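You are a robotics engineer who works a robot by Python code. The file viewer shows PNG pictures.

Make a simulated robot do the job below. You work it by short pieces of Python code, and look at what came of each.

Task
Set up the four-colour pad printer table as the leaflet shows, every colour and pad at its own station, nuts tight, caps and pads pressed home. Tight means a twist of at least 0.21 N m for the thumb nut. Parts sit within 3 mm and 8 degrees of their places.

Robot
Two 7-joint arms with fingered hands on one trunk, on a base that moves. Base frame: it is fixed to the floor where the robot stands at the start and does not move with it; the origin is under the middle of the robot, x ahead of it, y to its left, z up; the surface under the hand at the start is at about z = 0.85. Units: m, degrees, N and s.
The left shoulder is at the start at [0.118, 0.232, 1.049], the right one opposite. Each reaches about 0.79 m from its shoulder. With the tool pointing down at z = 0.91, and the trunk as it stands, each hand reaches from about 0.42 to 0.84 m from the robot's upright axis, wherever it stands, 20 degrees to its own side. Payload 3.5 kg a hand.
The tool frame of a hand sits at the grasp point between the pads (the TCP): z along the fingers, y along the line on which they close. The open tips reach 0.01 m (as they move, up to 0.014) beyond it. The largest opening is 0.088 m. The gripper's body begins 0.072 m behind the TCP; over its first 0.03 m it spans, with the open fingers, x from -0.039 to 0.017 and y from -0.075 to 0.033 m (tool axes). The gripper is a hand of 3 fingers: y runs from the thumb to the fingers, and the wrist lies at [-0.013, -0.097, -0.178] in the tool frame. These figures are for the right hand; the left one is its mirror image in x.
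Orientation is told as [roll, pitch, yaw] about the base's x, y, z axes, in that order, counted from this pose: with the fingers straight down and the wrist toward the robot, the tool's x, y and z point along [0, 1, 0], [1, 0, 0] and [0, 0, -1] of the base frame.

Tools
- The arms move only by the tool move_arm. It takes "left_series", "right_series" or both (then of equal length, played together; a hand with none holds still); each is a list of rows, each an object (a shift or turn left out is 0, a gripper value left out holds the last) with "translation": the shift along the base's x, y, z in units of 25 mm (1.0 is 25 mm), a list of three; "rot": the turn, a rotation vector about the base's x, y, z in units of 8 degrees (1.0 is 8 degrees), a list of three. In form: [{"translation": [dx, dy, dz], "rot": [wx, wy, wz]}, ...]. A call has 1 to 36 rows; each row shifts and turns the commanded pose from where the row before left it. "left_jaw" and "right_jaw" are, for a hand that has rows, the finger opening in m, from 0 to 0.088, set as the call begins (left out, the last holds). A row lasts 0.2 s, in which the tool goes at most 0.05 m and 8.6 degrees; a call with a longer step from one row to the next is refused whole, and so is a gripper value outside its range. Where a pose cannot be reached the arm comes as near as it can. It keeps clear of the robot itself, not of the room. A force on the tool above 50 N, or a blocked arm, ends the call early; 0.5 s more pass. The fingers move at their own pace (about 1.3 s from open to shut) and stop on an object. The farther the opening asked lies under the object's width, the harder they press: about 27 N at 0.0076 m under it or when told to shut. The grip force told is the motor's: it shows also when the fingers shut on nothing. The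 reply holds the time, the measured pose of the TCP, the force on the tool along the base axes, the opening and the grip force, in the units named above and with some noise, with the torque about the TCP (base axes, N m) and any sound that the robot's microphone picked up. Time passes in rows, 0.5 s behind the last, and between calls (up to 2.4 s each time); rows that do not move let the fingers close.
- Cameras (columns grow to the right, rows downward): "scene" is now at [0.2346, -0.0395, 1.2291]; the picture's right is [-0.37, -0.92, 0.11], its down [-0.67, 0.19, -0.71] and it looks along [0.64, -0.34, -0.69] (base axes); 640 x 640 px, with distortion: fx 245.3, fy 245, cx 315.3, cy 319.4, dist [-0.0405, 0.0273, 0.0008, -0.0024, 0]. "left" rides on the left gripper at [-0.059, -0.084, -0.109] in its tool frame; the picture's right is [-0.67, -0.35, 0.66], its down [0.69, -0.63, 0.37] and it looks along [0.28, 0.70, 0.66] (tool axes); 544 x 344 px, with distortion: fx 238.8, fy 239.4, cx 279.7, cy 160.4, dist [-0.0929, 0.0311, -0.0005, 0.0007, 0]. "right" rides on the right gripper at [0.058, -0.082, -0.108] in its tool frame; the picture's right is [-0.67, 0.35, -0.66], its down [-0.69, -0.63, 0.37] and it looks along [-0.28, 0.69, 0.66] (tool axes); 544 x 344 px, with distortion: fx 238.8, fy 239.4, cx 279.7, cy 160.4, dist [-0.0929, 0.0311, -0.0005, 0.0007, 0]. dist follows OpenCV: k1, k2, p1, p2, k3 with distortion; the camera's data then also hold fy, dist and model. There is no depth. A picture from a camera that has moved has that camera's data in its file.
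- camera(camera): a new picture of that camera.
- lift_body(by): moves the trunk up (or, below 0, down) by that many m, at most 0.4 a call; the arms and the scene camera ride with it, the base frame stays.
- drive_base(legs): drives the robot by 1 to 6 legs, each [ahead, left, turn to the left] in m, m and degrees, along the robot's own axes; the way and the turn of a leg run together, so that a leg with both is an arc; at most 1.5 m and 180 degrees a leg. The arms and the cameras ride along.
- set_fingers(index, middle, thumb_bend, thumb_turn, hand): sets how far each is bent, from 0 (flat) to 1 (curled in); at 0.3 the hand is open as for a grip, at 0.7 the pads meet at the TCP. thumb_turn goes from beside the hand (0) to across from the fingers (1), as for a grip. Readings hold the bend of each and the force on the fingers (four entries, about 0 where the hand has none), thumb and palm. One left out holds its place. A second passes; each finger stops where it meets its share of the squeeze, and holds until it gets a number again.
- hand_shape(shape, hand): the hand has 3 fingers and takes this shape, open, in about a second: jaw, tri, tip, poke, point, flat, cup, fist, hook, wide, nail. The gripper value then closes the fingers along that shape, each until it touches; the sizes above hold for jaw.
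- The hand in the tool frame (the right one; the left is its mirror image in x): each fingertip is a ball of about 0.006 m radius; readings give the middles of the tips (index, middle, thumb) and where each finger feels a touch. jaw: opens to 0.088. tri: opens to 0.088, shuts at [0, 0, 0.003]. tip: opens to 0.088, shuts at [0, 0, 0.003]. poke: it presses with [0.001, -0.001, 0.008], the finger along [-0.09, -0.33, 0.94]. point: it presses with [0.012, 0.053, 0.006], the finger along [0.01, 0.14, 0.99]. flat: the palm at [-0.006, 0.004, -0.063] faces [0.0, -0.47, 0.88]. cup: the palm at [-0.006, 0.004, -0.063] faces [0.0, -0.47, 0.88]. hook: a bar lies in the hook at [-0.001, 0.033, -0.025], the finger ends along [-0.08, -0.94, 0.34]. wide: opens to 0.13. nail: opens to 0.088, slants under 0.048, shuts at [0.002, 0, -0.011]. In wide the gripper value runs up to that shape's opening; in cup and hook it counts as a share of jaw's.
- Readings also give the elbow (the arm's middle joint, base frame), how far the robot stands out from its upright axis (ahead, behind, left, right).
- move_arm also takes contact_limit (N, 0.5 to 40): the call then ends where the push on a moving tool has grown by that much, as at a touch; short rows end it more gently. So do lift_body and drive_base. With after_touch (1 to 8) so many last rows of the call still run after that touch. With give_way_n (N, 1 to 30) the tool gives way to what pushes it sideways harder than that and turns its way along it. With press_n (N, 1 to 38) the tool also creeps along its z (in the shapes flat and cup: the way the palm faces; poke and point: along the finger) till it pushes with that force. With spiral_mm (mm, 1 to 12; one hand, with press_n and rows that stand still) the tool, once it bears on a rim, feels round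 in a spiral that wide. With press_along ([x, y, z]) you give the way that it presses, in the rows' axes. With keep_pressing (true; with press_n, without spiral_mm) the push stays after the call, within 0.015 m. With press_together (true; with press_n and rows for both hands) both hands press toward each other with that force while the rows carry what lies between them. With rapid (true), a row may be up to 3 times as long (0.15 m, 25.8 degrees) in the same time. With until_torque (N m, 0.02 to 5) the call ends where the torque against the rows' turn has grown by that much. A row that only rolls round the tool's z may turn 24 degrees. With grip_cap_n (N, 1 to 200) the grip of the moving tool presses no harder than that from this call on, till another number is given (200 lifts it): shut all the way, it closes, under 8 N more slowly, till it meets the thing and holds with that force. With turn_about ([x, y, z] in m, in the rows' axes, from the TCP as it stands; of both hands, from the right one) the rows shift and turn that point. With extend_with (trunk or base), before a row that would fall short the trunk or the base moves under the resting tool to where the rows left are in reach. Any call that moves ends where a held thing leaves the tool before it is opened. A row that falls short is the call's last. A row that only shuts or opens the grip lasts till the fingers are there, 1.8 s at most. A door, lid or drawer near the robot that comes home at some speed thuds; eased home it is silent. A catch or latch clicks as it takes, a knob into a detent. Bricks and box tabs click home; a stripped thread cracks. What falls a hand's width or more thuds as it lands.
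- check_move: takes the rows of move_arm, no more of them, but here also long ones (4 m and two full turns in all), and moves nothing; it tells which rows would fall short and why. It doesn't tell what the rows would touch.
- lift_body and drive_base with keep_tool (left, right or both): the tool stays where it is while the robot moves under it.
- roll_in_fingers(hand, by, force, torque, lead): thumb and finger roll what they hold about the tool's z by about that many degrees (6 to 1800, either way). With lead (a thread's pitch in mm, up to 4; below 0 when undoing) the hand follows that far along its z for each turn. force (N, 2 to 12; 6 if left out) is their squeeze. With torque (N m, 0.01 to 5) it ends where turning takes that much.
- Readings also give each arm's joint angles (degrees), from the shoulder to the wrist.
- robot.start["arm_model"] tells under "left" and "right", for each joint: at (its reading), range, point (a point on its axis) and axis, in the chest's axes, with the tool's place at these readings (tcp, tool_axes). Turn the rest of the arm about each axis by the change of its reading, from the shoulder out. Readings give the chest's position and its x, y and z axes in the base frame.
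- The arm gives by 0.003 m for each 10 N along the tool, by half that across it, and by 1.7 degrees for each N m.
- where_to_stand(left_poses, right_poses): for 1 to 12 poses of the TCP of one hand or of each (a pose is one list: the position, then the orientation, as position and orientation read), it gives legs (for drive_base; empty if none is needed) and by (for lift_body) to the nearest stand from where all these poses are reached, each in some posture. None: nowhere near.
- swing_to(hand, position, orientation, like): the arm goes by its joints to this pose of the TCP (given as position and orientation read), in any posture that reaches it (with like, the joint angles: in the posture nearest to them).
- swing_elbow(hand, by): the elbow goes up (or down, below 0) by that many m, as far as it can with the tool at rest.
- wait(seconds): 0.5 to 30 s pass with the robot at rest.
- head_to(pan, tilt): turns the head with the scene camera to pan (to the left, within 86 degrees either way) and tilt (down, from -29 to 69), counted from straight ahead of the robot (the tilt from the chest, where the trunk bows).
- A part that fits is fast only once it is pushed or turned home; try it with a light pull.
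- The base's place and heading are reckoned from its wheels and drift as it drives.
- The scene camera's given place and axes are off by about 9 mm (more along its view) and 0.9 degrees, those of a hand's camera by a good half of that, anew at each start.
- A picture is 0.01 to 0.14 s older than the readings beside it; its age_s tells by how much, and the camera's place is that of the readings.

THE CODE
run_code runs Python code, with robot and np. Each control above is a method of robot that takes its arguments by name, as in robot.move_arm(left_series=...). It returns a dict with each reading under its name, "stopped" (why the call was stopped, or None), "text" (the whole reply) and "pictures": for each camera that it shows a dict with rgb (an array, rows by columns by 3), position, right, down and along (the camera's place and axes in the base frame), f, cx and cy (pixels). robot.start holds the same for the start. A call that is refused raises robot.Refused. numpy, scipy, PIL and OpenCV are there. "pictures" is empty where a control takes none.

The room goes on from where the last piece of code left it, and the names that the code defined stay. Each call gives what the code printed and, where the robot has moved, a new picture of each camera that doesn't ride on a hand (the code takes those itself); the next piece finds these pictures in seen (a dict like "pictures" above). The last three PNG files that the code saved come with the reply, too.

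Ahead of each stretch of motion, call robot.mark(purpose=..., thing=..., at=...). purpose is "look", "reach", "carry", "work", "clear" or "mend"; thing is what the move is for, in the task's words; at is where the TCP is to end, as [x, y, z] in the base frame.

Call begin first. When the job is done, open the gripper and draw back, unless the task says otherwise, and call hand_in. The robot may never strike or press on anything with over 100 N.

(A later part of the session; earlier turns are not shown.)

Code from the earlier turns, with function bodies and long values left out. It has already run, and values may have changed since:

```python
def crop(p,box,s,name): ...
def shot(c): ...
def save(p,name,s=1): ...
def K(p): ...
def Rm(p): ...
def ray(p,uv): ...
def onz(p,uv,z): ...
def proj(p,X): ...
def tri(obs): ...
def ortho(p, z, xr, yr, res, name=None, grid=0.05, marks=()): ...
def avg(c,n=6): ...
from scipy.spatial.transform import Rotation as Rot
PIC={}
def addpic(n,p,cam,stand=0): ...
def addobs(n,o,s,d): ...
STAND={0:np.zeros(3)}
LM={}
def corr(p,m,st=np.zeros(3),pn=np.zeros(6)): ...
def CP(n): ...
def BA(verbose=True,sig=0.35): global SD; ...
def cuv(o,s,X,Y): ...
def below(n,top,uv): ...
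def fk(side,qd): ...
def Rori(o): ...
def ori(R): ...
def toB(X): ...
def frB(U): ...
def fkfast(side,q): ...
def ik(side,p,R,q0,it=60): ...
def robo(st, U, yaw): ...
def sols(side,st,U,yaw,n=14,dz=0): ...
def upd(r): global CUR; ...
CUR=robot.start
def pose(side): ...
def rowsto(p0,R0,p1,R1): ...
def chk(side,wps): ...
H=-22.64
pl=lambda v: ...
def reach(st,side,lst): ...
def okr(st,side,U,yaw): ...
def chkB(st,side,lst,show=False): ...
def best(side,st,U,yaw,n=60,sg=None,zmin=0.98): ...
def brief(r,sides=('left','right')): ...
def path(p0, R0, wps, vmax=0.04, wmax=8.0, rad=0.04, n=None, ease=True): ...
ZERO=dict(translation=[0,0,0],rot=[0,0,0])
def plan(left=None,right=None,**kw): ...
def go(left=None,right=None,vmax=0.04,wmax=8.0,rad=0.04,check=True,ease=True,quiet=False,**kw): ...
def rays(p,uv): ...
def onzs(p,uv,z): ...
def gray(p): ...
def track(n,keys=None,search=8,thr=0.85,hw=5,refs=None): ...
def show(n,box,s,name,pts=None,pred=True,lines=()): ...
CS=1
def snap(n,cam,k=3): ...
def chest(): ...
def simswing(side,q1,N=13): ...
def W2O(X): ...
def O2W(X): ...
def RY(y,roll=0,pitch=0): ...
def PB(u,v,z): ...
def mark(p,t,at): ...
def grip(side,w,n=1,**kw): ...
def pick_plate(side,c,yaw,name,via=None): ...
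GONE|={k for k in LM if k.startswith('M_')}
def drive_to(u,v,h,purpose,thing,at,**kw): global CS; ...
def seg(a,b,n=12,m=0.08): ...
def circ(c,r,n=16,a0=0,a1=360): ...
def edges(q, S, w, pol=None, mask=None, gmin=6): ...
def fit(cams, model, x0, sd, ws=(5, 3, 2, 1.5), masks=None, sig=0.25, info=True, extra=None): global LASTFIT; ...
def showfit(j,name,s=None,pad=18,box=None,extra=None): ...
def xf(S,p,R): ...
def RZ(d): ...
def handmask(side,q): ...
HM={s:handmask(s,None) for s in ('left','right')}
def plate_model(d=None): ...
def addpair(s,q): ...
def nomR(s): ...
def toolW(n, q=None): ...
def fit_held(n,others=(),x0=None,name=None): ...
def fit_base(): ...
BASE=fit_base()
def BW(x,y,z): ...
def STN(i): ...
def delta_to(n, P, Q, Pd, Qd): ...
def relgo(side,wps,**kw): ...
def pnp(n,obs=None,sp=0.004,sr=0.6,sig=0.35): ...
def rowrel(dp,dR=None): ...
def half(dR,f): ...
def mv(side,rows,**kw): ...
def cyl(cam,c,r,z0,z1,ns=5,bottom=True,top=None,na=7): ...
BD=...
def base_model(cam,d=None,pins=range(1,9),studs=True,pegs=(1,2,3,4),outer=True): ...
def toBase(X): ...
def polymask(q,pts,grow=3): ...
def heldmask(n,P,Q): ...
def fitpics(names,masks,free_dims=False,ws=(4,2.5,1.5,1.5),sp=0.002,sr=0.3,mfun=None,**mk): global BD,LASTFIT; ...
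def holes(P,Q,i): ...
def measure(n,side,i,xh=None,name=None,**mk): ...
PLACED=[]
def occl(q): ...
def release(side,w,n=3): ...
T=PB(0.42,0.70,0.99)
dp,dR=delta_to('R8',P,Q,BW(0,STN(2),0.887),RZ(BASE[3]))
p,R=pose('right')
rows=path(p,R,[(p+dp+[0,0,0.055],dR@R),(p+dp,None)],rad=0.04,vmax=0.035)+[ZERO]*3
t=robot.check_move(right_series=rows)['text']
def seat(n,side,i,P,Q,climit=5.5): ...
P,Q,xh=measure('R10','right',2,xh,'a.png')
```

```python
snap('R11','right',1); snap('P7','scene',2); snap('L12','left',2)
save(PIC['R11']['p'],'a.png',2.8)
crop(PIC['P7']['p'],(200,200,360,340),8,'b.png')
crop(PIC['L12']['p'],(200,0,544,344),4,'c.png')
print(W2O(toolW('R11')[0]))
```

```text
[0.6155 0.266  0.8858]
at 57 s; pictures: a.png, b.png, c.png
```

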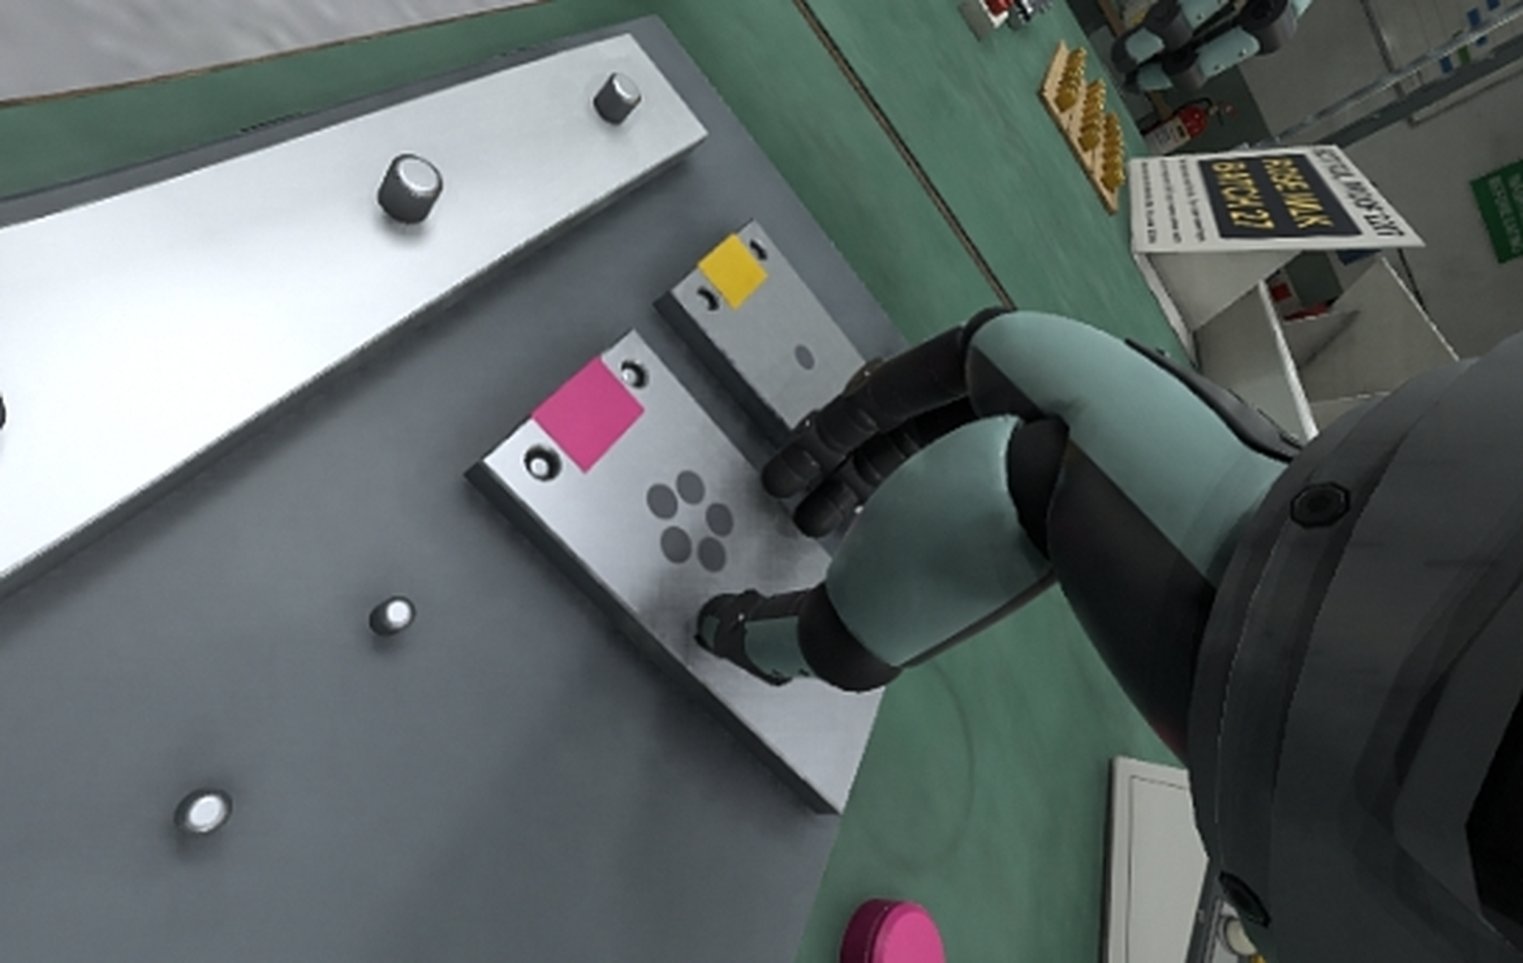

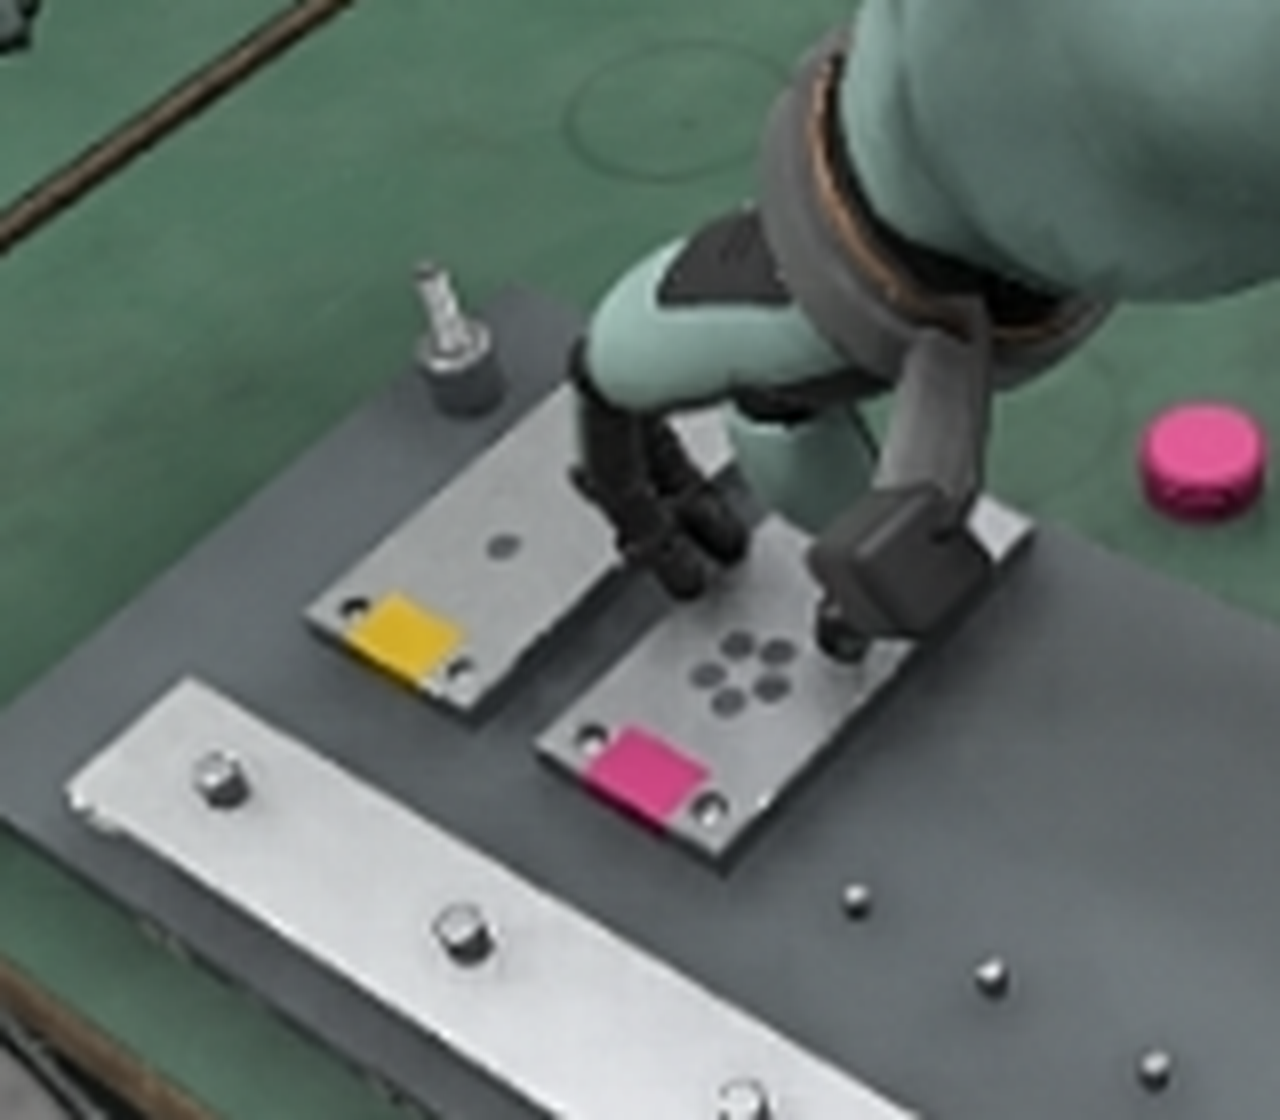

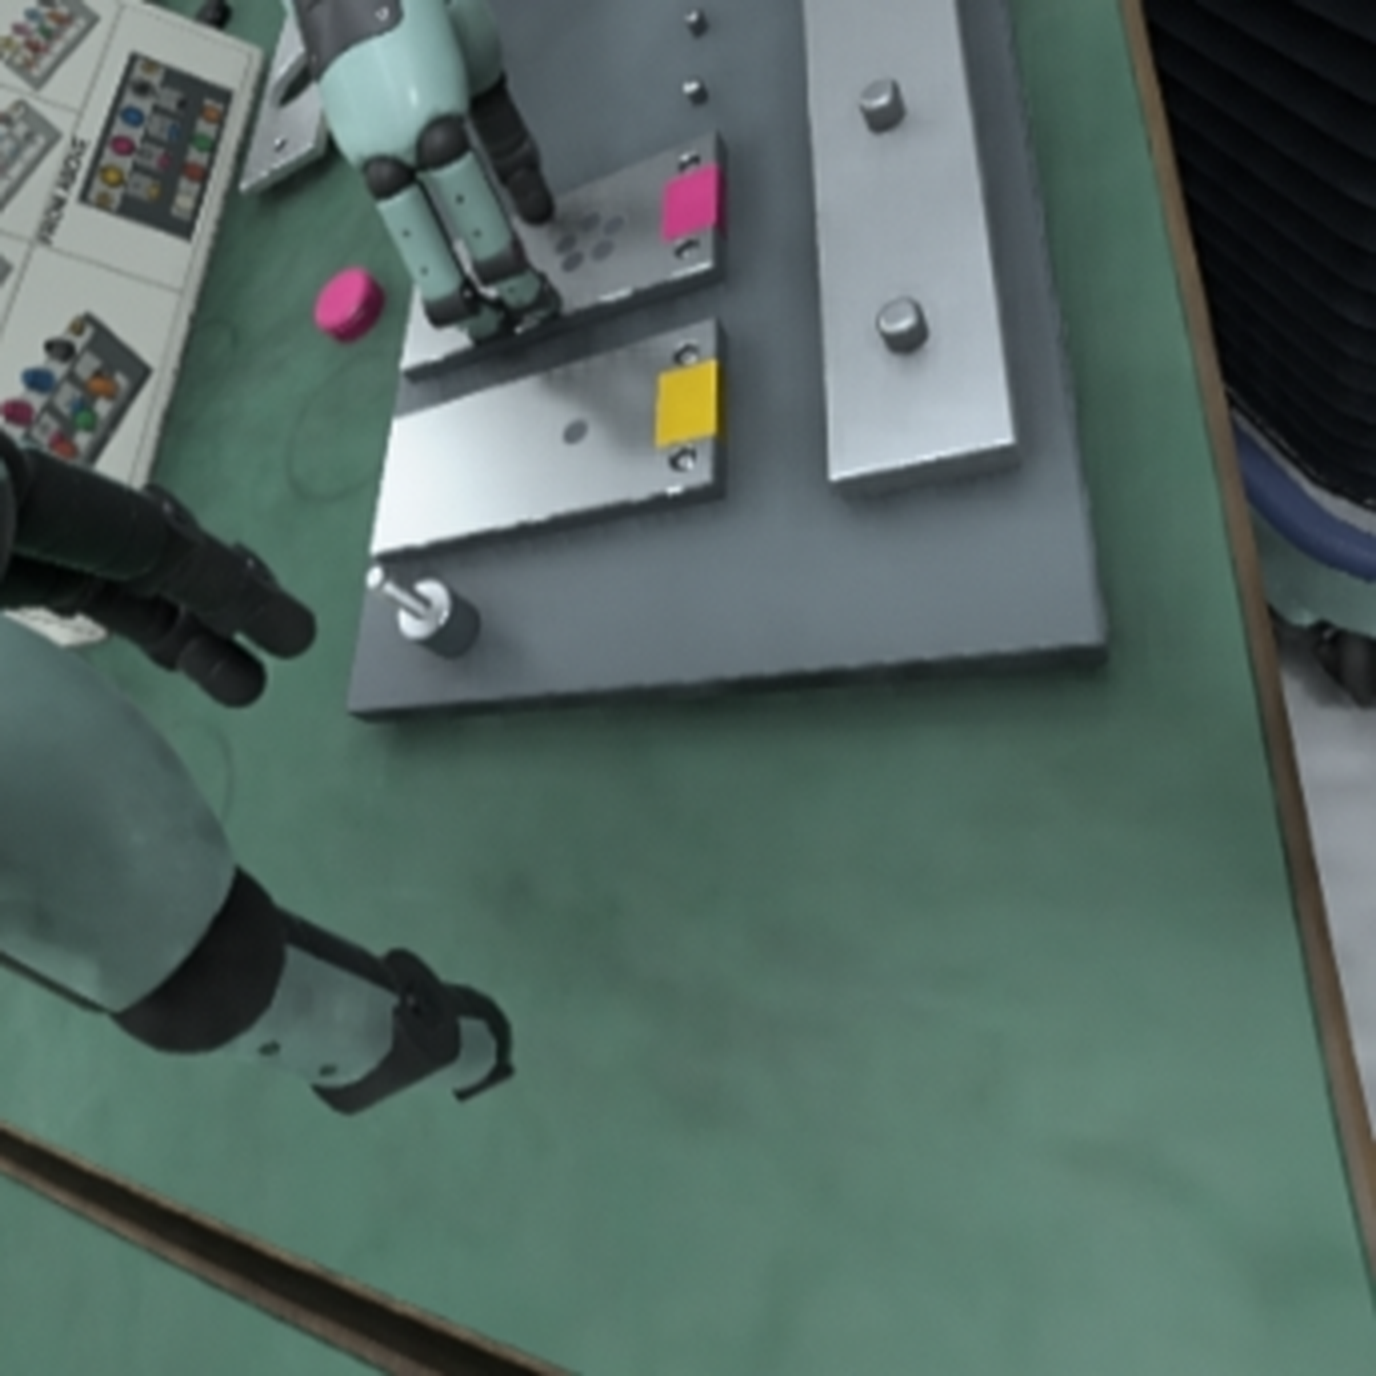

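```python
PLACED.append(2)
def fit_seated(ns,i,name=None):
    T=lambda x:(BW(x[0],STN(i)+x[1],0.875+x[2]),RZ(BASE[3])@Rot.from_rotvec(np.radians(x[3:])).as_matrix())
    x=fit([CP(n) for n in ns],lambda x:xf(plate_model(),*T(x)),np.zeros(6),[.002]*3+[2]*3,masks=[HM.get(PIC[n]['cam']) for n in ns],ws=(4,2.5,1.5,1.5))
    if name: showfit(0,name)
    print('  station',i,'shift mm',(x[:3]*1000).round(2),'rot',x[3:].round(2),'centre dy',round(x[1]*1000+51*np.radians(x[5]),2)); return x
fitpics(['R11'],[HM['right']|occl(CP('R11'))],ws=(5,3,2,1.5,1.5))
fitpics(['L12'],[HM['left']|occl(CP('L12'))],ws=(5,3,2,1.5,1.5))
for i in (1,2): fit_seated(['R11','L12'],i)
Bc=np.mean([LM['B_'+k] for k in 'abcd'],0)
for k in 'abcd': print(k,toB(LM['B_'+k]))
p,R=pose('right'); p=W2O(toolW('R11')[0])
Bh=W2O([Bc[0],Bc[1],0.93])
for via in [PB(0.55,0.15,0.97),PB(0.58,0.1,1.0)]:
    rows=path(p,R,[(p+[0,0,0.08],None),(via,RY(50)),(Bh+[0,0,0.04],RY(1)),(Bh,None)],rad=0.06); print(len(rows),robot.check_move(right_series=rows)['text'])
```

```text
R11 corr [-0.3   1.29 -1.01] [ 0.01 -0.11  0.01] sd [0.17 0.13 0.16] n 130 med 0.21
L12 corr [ 0.63  1.99 -0.01] [ 0.23 -0.08  0.04] sd [0.44 0.33 0.44] n 158 med 0.14
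  fit n=268/340 med 0.19 px, inl 0.86 sd [0.     0.0001 0.0001 0.118  0.0685 0.0736]
  station 1 shift mm [ 0.01  0.94 -0.02] rot [-0.11 -0.5  -0.41] centre dy 0.57
  fit n=264/340 med 0.21 px, inl 0.81 sd [0.     0.     0.0001 0.103  0.0548 0.0737]
  station 2 shift mm [ 0.08  0.17 -0.33] rot [-0.1 -0.4 -1.1] centre dy -0.81
a [ 0.8075 -0.1867  0.8594]
b [ 0.7472 -0.1845  0.8595]
c [ 0.7524 -0.3065  0.8594]
d [ 0.8076 -0.3058  0.8595]
25 every row is in reach
right fingertips at the last pose, as now bent (base frame): [[0.651, -0.533, 0.929], [0.645, -0.546, 0.929], [0.602, -0.52, 0.93]]
25 every row is in reach
right fingertips at the last pose, as now bent (base frame): [[0.651, -0.533, 0.929], [0.645, -0.546, 0.929], [0.602, -0.519, 0.93]]
at 57 s; pictures: scene
```

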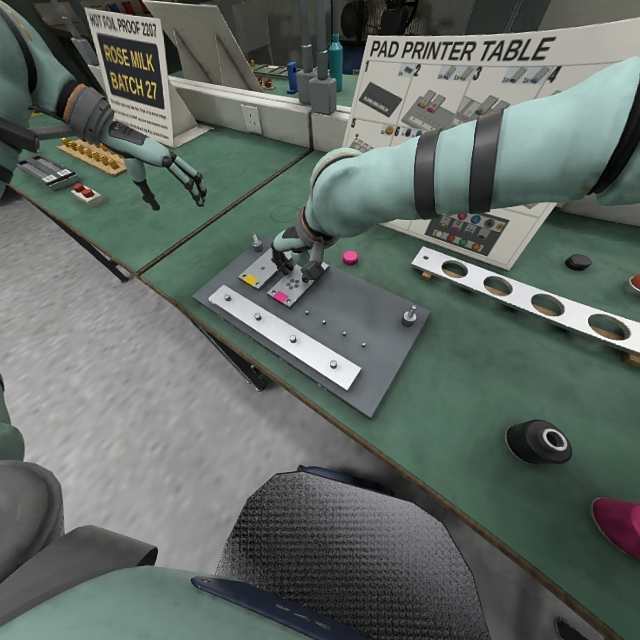

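```python
mark('reach','blue plate',W2O([Bc[0],Bc[1],0.86]))
rows=path(p,R,[(p+[0,0,0.08],None),(PB(0.55,0.15,0.98),RY(50)),(Bh+[0,0,0.04],RY(1)),(Bh,None)],rad=0.06)+[ZERO]*2
r=mv('right',rows,right_jaw=0.072)
snap('R12','right',2)
def fit_lying(ns,o,yw,name=None):
    x=fit([CP(n) for n in ns],lambda x:xf(plate_model(),np.r_[x[:2],0.86],RZ(x[2])),np.r_[o[:2],yw+H],[.004,.004,3],masks=[HM.get(PIC[n]['cam']) for n in ns],ws=(7,4,2.5,1.5))
    if name: showfit(0,name,pad=60)
    c=np.r_[x[:2],0.86]+RZ(x[2])@[0.051,0,0]; print('centre',toB(c),'yaw',x[2]-H); return c,x[2]-H
Bc2,byaw=fit_lying(['R12'],Bc+frB([0,0.051,0]),-89,'a.png')
save(PIC['R12']['p'],'b.png',2)
```

```text
t 62.7 stopped: None
R pos [0.6244, -0.5286, 0.9342] B [ 0.7798 -0.2475  0.9342] ori [0.1, 0.4, -21.4] F [0.5, 0.5, 0.2] T [0.0, 0.02, -0.01] w 0.0713 grip 0.0
   q [124.0, 109.8, -117.8, 77.4, 115.8, -56.0, 26.1] elbow [0.2537, -0.4158, 1.1345] ff [0.1, 0.0, 0.0, 0.0, 0.0, 0.1]
  >> right joints allow a turn about the tool's z of: [120.0, -30.0]
  fit n=142/170 med 0.10 px, inl 0.93 sd [0.     0.     0.0427]
centre [ 0.7771 -0.2456  0.86  ] yaw -90.46142969390415
at 63 s; pictures: scene, a.png, b.png
```

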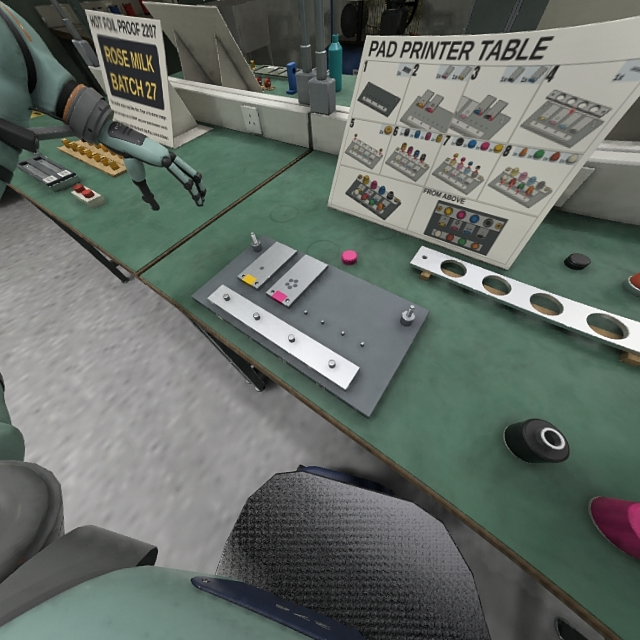

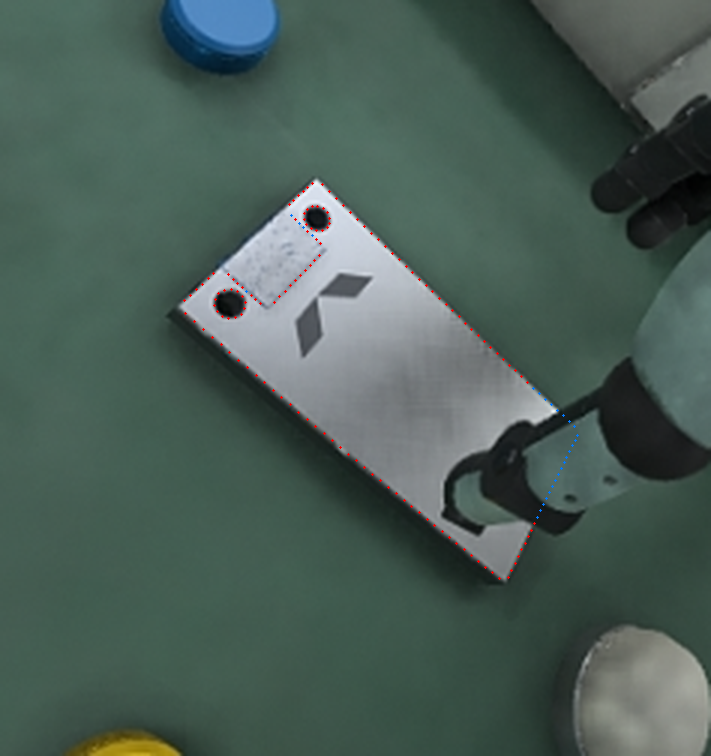

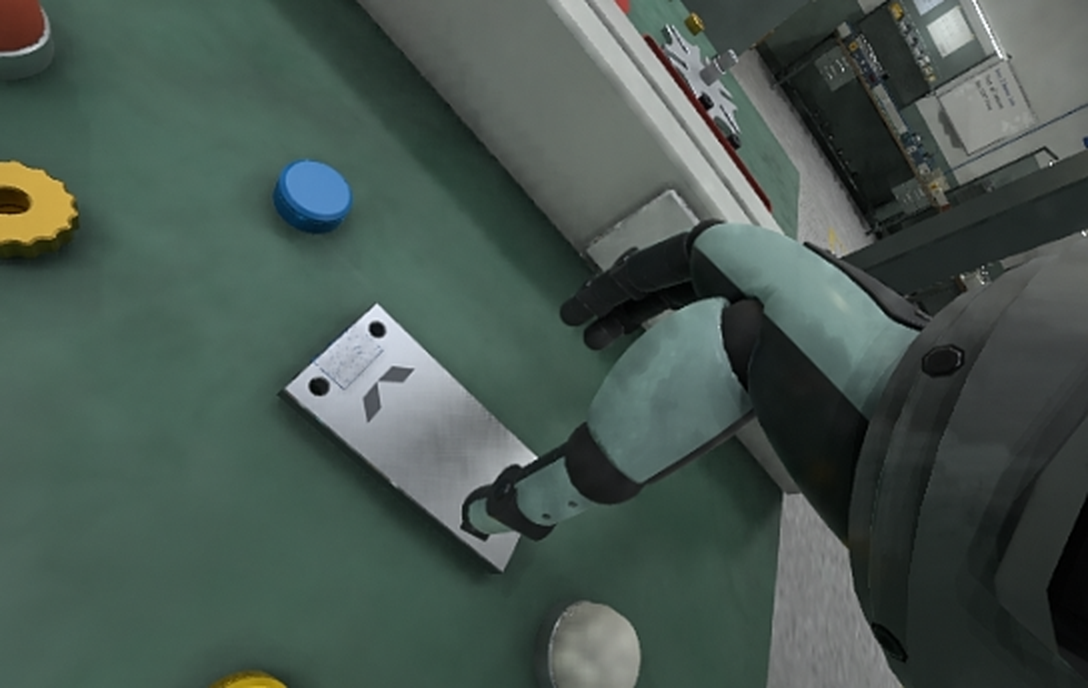

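```python
def down_close(side,n,c,yaw,zfast=0.868,w=0.04):
    # shift measured in picture n, applied relative to the present pose
    pt,Rt=toolW(n); d=RZ(-np.degrees(STAND[CS][2]))@(np.r_[c[:2],zfast]-pt); p,R=pose(side)
    T=p+d; rows=path(p,R,[(T+[0,0,0.03],RY(yaw)),(T,None)],vmax=0.025)+[ZERO]
    t=robot.check_move(**{side+'_series':rows+[rowrel([0,0,-0.012])]})['text']
    if 'fall short' in t: print(t); return
    r=mv(side,rows)
    r=mv(side,[rowrel([0,0,-0.002])]*7,contact_limit=4.0)
    return r
r=down_close('right','R12',Bc2,-0.5)
if r and r['stopped'] and abs(r['right_position'][2]-0.8598)<0.002:
    snap('R13','right',1)
    r=upd(robot.move_arm(right_series=[ZERO]*6,right_jaw=0.04,press_n=3)); brief(r,['right']); print(r['right_fingertips'])
    snap('R14','right',1); fit_held('R13'); fit_held('R14',name='a.png')
```

```text
t 63.7 stopped: None
R pos [0.6223, -0.527, 0.8675] B [ 0.7772 -0.2468  0.8675] ori [0.0, 0.1, -23.3] F [0.5, 0.2, 0.2] T [0.04, -0.02, 0.01] w 0.0713 grip 0.1
   q [115.4, 107.8, -121.7, 80.5, 110.1, -41.0, 28.8] elbow [0.2629, -0.416, 1.1306] ff [0.0, 0.1, 0.0, 0.1, 0.0, 0.0]
  >> right joints allow a turn about the tool's z of: [120.0, 0.0]
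t 65.6 stopped: stopped in row 7 (right hand): the force on the tool changed by as much as was asked; the commanded pose now lies on the row's line, as far along as the tool got
R pos [0.6249, -0.5269, 0.8595] B [ 0.7796 -0.2457  0.8595] ori [-0.1, -0.4, -23.4] F [-0.2, 0.0, 1.5] T [-0.06, -0.05, -0.02] w 0.0715 grip 0.0
   q [114.1, 107.4, -122.0, 80.9, 109.0, -38.7, 29.2] elbow [0.266, -0.4154, 1.1296] ff [0.0, 1.9, 0.0, 0.0, 0.0, 0.0]
  >> right joints allow a turn about the tool's z of: [120.0, 0.0]
  >> stopped in row 7 (right hand): the force on the tool changed by as much as was asked; the commanded pose now lies on the row's line, as far along as the tool got
t 67.9 stopped: None
R pos [0.6252, -0.5265, 0.8595] B [ 0.7797 -0.2453  0.8595] ori [-0.1, -0.3, -23.4] F [-0.4, 1.2, 2.0] T [-0.03, -0.05, 0.05] w 0.0464 grip 23.7
   q [114.0, 107.3, -121.9, 80.8, 109.3, -38.8, 29.1] elbow [0.266, -0.4154, 1.1296] ff [14.7, 7.9, 0.0, 0.0, 21.9, 0.0]
  >> right joints allow a turn about the tool's z of: [120.0, 0.0]
[[0.0056, 0.0308, 0.0031], [-0.0085, 0.0313, 0.0027], [-0.0001, -0.0323, 0.0012]]
  fit n=122/170 med 0.09 px, inl 0.95 sd [0.     0.0002 0.0002 0.153  0.1355 0.0803]
  in tool [49.67 -0.85 -0.77] [ 0.4   0.05 -0.23]  world B [ 0.7761 -0.1954  0.8596] rpy [ -0.02  -0.16 -90.39]
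  fit n=121/170 med 0.11 px, inl 0.91 sd [0.     0.0002 0.0003 0.1664 0.1439 0.0838]
  in tool [49.29 -0.68 -0.75] [ 0.32  0.04 -0.12]  world B [ 0.7762 -0.1954  0.8596] rpy [ -0.06  -0.15 -90.43]
at 68 s; pictures: scene, a.png
```

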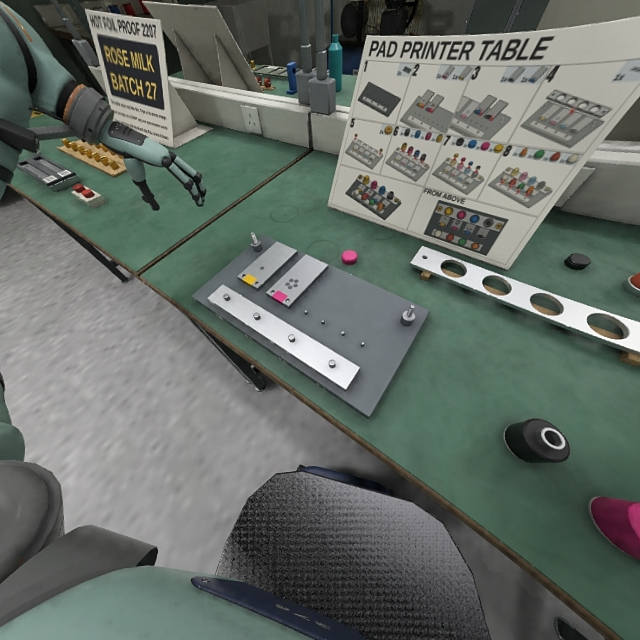

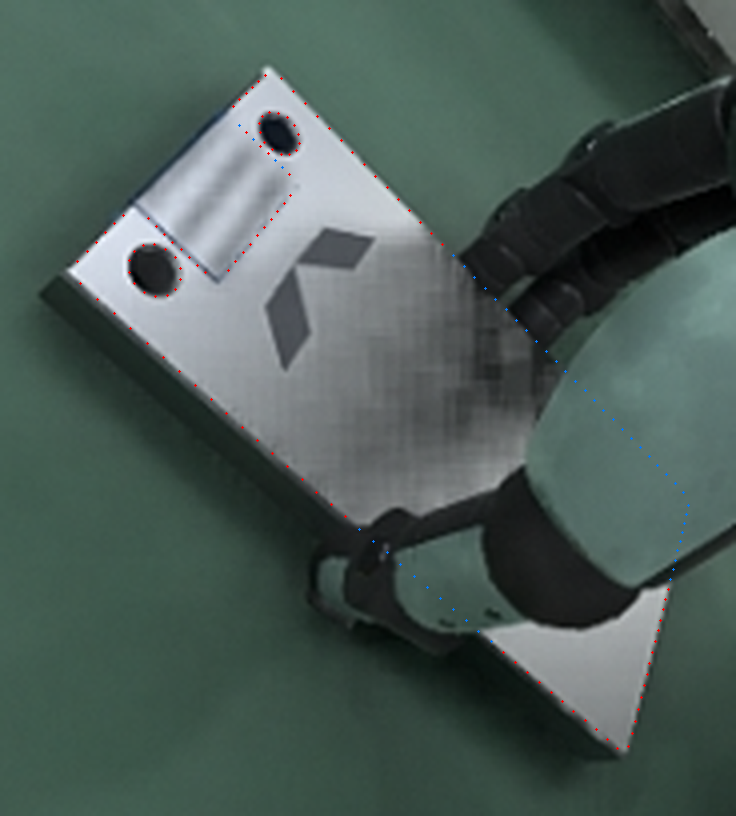

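```python
GONE|={k for k in LM if k.startswith('B_')}
mark('carry','blue plate',W2O(BW(0.051,STN(3),0.876)))
r=mv('right',[rowrel([0,0,0.002]),rowrel([0,0,0.004]),rowrel([0,0,0.006])]); print(r['right_fingertips'])
snap('R15','right',1); P,Q,xh=fit_held('R15',name='a.png')
def margin(side,n,P,Q):
    p,R=toolW(n); return [round(float(-(Q.T@(p+R@np.array(t)-P))[2]*1000),2) for t in CUR[side+'_fingertips']]
print(margin('right','R15',P,Q))
```

```text
t 69.0 stopped: None
R pos [0.6234, -0.5273, 0.8698] B [ 0.7783 -0.2467  0.8698] ori [-0.1, -0.2, -23.4] F [-0.6, -0.1, -6.3] T [0.06, 0.01, -0.02] w 0.0459 grip 19.6
   q [115.0, 108.3, -120.6, 81.0, 109.5, -41.5, 29.4] elbow [0.2605, -0.415, 1.128] ff [12.1, 6.1, 0.0, 0.0, 18.4, 0.0]
  >> right joints allow a turn about the tool's z of: [120.0, 0.0]
[[0.0056, 0.0308, 0.0031], [-0.0085, 0.0313, 0.0027], [-0.0005, -0.0325, 0.0036]]
  fit n=120/170 med 0.10 px, inl 0.94 sd [0.     0.0002 0.0002 0.1602 0.1421 0.0836]
  in tool [49.13 -1.   -0.48] [-0.04  0.47 -0.25]  world B [ 0.7765 -0.1975  0.8692] rpy [  0.19   0.45 -90.38]
[3.24, 2.73, 3.65]
at 69 s; pictures: scene, a.png
```

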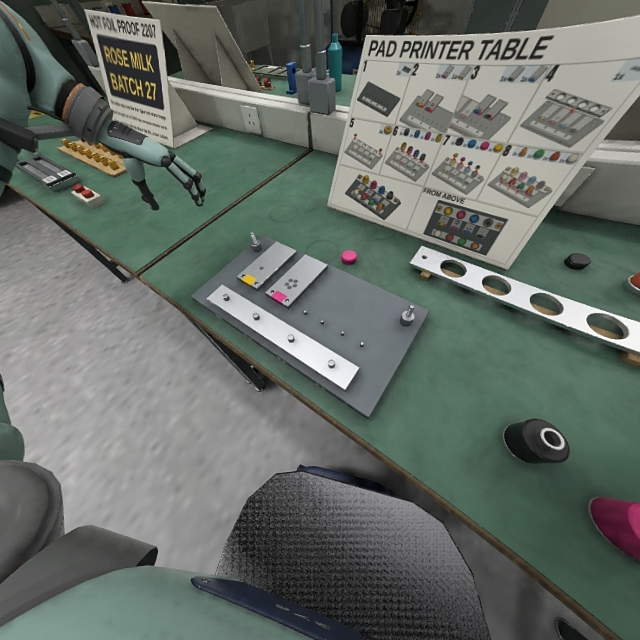

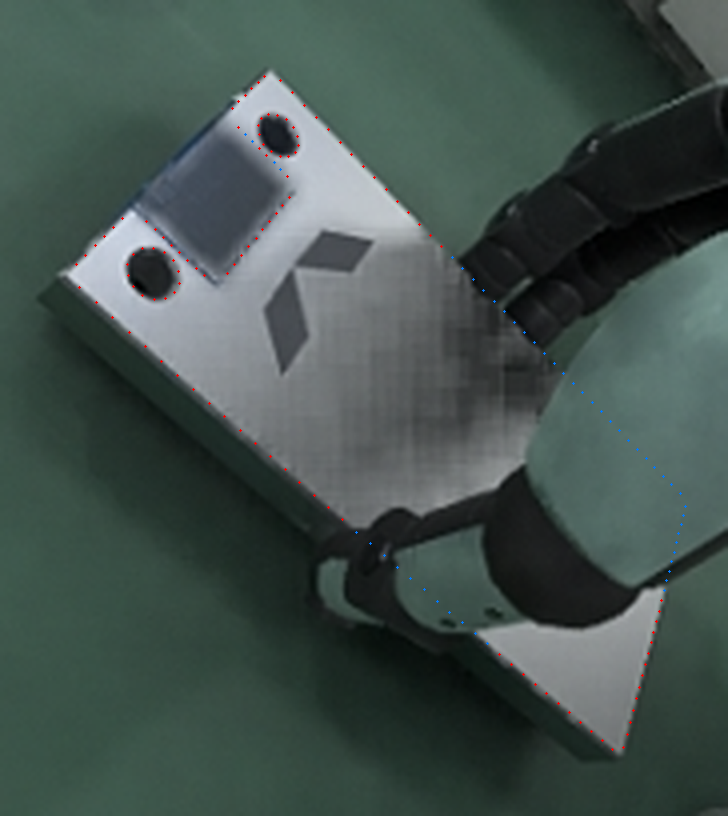

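```python
def carry_plate(side,n,P,Q,i,vias,z=0.8885):
    dp,dR=delta_to(n,P,Q,BW(0,STN(i),z),RZ(BASE[3])); p,R=pose(side)
    rows=path(p,R,vias(p)+[(p+dp+[0,0,0.06],dR@R),(p+dp,None)],rad=0.05,vmax=0.033,wmax=6)
    last=rows.pop(); d=np.array(last['translation'])*0.025; rows+=[rowrel(d*0.65),rowrel(d*0.35)]+[ZERO]*3
    out=[rows] if len(rows)<=36 else [rows[:len(rows)//2],rows[len(rows)//2:]]
    t=robot.check_move(**{side+'_series':rows[:36]})['text']; print(len(rows),t.split('\n')[0])
    if 'fall short' in t: return
    for o in out: r=mv(side,o)
    return r
r=carry_plate('right','R15',P,Q,3,lambda p:[(np.r_[p[:2],0.955],None),(PB(0.58,0.10,0.965),RY(45))])
if r:
    P,Q,xh=measure('R16','right',3,xh,'a.png'); print(margin('right','R16',P,Q))
```

```text
32 every row is in reach
t 76.0 stopped: None
R pos [0.5874, 0.1963, 0.8903] B [0.4666 0.4073 0.8903] ori [-0.4, 0.2, 67.0] F [-0.3, 0.2, -6.5] T [0.03, 0.02, -0.01] w 0.0453 grip 18.7
   q [121.3, 40.1, -93.5, 104.2, 99.8, -44.8, 40.0] elbow [0.5025, -0.1671, 1.1505] ff [12.0, 7.0, 0.0, 0.0, 19.0, 0.1]
  >> right joints allow a turn about the tool's z of: [90.0, -90.0]
  fit n=118/170 med 0.19 px, inl 0.91 sd [0.     0.0002 0.0002 0.1743 0.1252 0.0792]
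  in tool [48.79 -2.5  -2.8 ] [ 0.73  3.97 -0.81]  world B [0.4145 0.4044 0.8914] rpy [-0.97  3.49  0.51]
R16 corr [0.4  0.97 0.05] [-0.05 -0.06  0.07] sd [0.15 0.14 0.25] n 194 med 0.19
  fit n=118/170 med 0.19 px, inl 0.91 sd [0.     0.0002 0.0002 0.1741 0.1248 0.0791]
  in tool [48.8  -2.53 -2.84] [ 0.75  3.99 -0.82]  world B [0.4145 0.4054 0.8915] rpy [-1.02  3.44  0.59]
   hole mouth off pin (mm) [-0.19 -0.08 16.2 ]
   hole mouth off pin (mm) [ 0.21 -0.08 16.83]
[2.47, 2.83, 2.83]
at 76 s; pictures: scene, a.png
```

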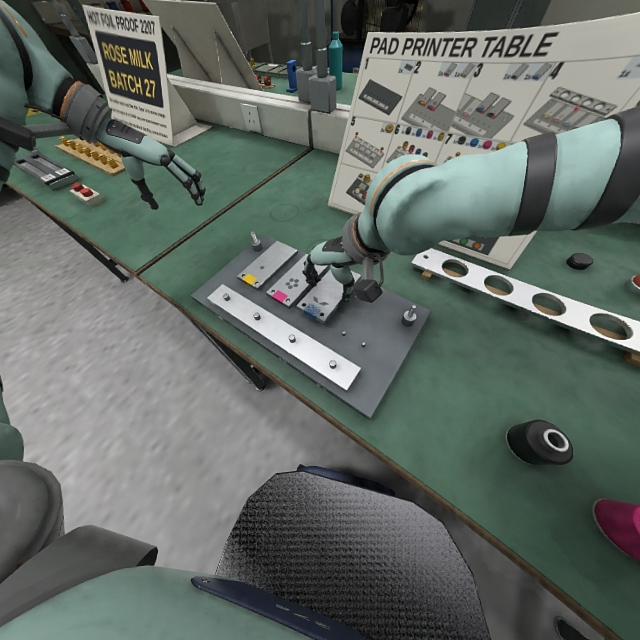

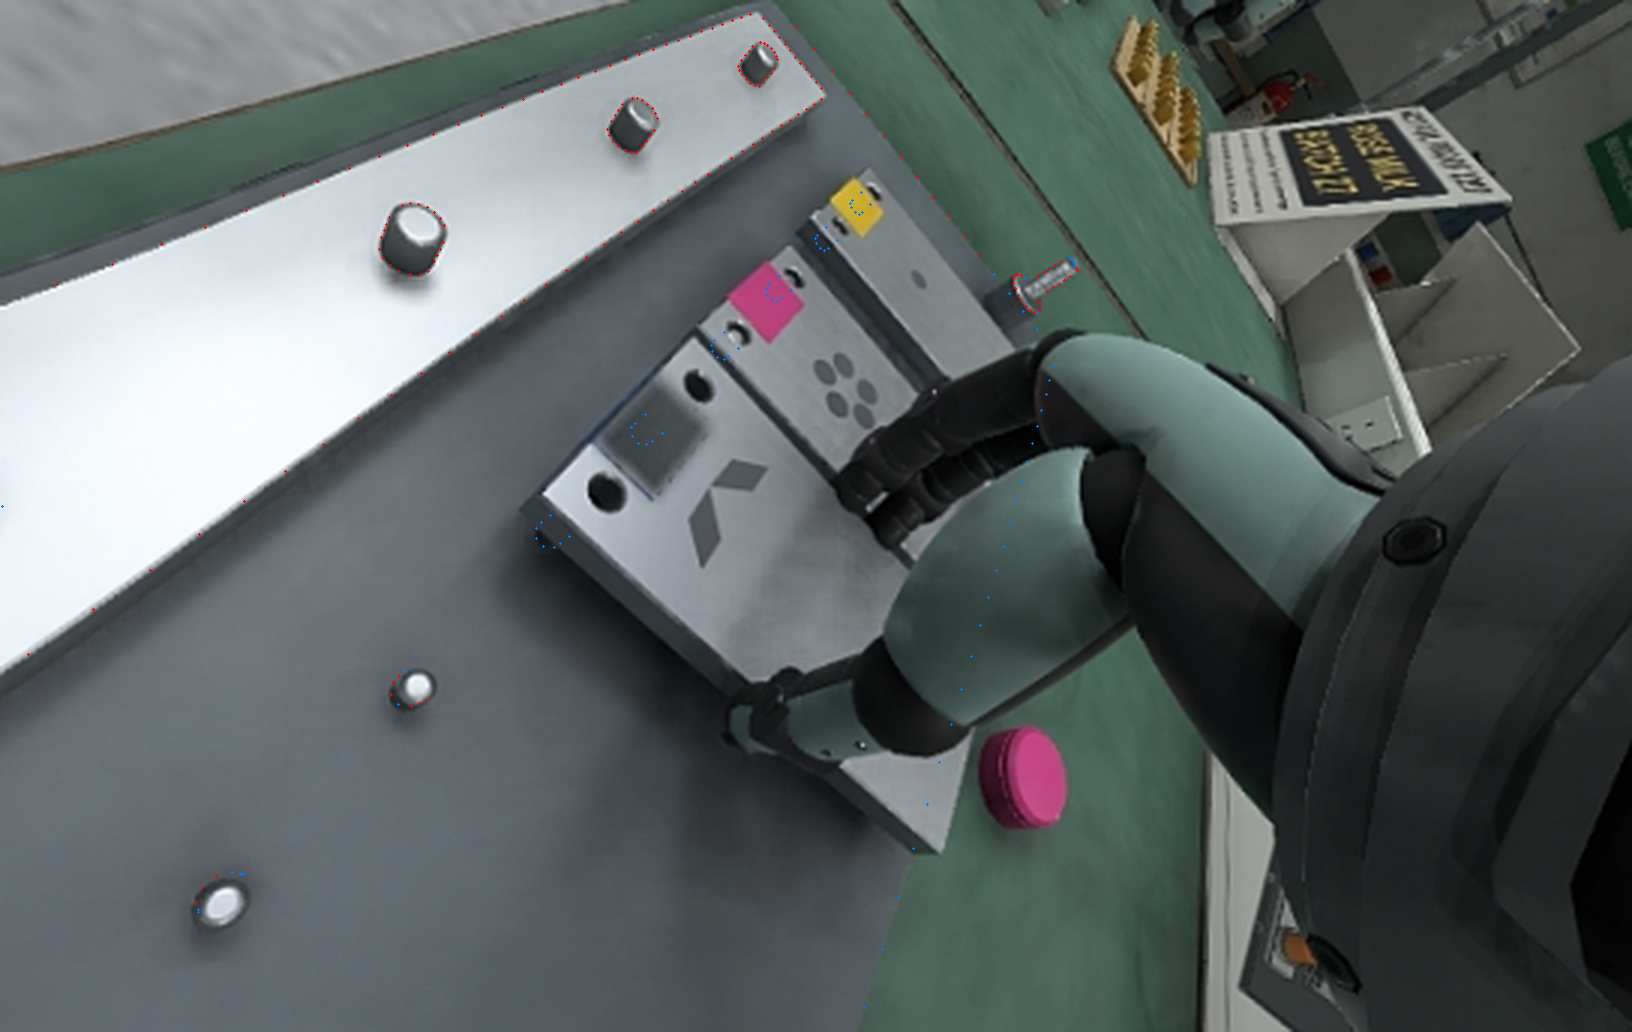

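```python
def offs(P,Q,i): return np.array([toBase(P+Q@[0,sg*0.018,-0.01])-[0,STN(i)+sg*0.018,0.865] for sg in (1,-1)])
def level_to(n,side,i,P,Q,z):
    dp,dR=delta_to(n,P,Q,BW(0,STN(i),z),RZ(BASE[3])@Rot.from_euler('y',-0.5,degrees=True).as_matrix())
    return mv(side,[rowrel(dp/3,half(dR,1/3))]*3+[ZERO]*3)
def lower(n,side,i,P,Q):
    dp,dR=delta_to(n,P,Q,BW(0,STN(i),0.875),RZ(BASE[3]))
    rows=[rowrel(np.r_[dp[:2],-0.0004],dR)]+[rowrel([0,0,dp[2]/6])]*6+[rowrel([0,0,-0.001])]*4
    return mv(side,rows,contact_limit=5.0)
r=level_to('R16','right',3,P,Q,0.8855)
P,Q,xh=measure('R17','right',3,xh,'a.png'); print(margin('right','R17',P,Q))
if np.linalg.norm(offs(P,Q,3)[:,:2],axis=1).max()<0.0011:
    r=lower('R17','right',3,P,Q)
    P,Q,xh=measure('R18','right',3,xh,'b.png'); print(margin('right','R18',P,Q))
```

```text
t 77.3 stopped: None
R pos [0.586, 0.1977, 0.8871] B [0.4647 0.408  0.8871] ori [-4.1, -1.0, 66.6] F [0.0, 0.6, -5.8] T [-0.01, 0.02, 0.02] w 0.0456 grip 20.3
   q [122.5, 39.8, -95.6, 106.8, 91.0, -43.8, 47.1] elbow [0.4993, -0.1655, 1.1568] ff [13.0, 6.6, 0.0, 0.1, 19.7, 0.1]
  >> right joints allow a turn about the tool's z of: [90.0, -100.0]
  fit n=118/170 med 0.17 px, inl 0.89 sd [0.     0.0002 0.0002 0.1694 0.1275 0.0799]
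  in tool [49.18 -1.66 -3.02] [0.78 4.36 0.15]  world B [0.4116 0.4048 0.886 ] rpy [ 0.21  0.13 -0.76]
R17 corr [ 2.21  0.54 -0.7 ] [-0.02 -0.14 -0.12] sd [0.12 0.1  0.14] n 195 med 0.18
  fit n=118/170 med 0.17 px, inl 0.88 sd [0.     0.0002 0.0002 0.1698 0.1274 0.0799]
  in tool [49.18 -1.67 -3.03] [0.79 4.37 0.15]  world B [0.4139 0.4062 0.8854] rpy [ 0.24 -0.01 -0.88]
   hole mouth off pin (mm) [ 0.31  0.93 10.44]
   hole mouth off pin (mm) [-0.25  0.93 10.29]
[3.02, 2.61, 2.92]
t 79.7 stopped: stopped in row 9 (right hand): the force on the tool changed by as much as was asked; the commanded pose now lies on the row's line, as far along as the tool got
R pos [0.5856, 0.1961, 0.8791] B [0.465  0.4064 0.8791] ori [-4.4, -0.6, 67.5] F [-0.6, -0.6, -3.3] T [-0.03, 0.04, 0.05] w 0.0457 grip 20.4
   q [121.5, 39.3, -95.9, 106.5, 90.5, -43.5, 45.9] elbow [0.4998, -0.1665, 1.1519] ff [13.0, 6.7, 0.0, 0.0, 20.4, 0.0]
  >> right joints allow a turn about the tool's z of: [90.0, -100.0]
  >> stopped in row 9 (right hand): the force on the tool changed by as much as was asked; the commanded pose now lies on the row's line, as far along as the tool got
  fit n=113/170 med 0.23 px, inl 0.87 sd [0.     0.0002 0.0003 0.1786 0.1333 0.0836]
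  in tool [49.   -2.3  -3.62] [ 1.12  4.94 -0.67]  world B [0.4143 0.4029 0.8773] rpy [-0.56  0.55  0.89]
R18 corr [-0.42  1.42 -0.55] [-0.08 -0.1  -0.04] sd [0.1  0.09 0.1 ] n 190 med 0.21
  fit n=113/170 med 0.25 px, inl 0.86 sd [0.     0.0002 0.0003 0.1774 0.1325 0.0836]
  in tool [49.01 -2.29 -3.59] [ 1.1   4.92 -0.67]  world B [0.4137 0.4039 0.8767] rpy [-0.58  0.4   0.85]
   hole mouth off pin (mm) [-0.53 -1.46  1.55]
   hole mouth off pin (mm) [-0.01 -1.45  1.91]
[3.08, 2.42, 2.31]
at 80 s; pictures: scene, a.png, b.png
```

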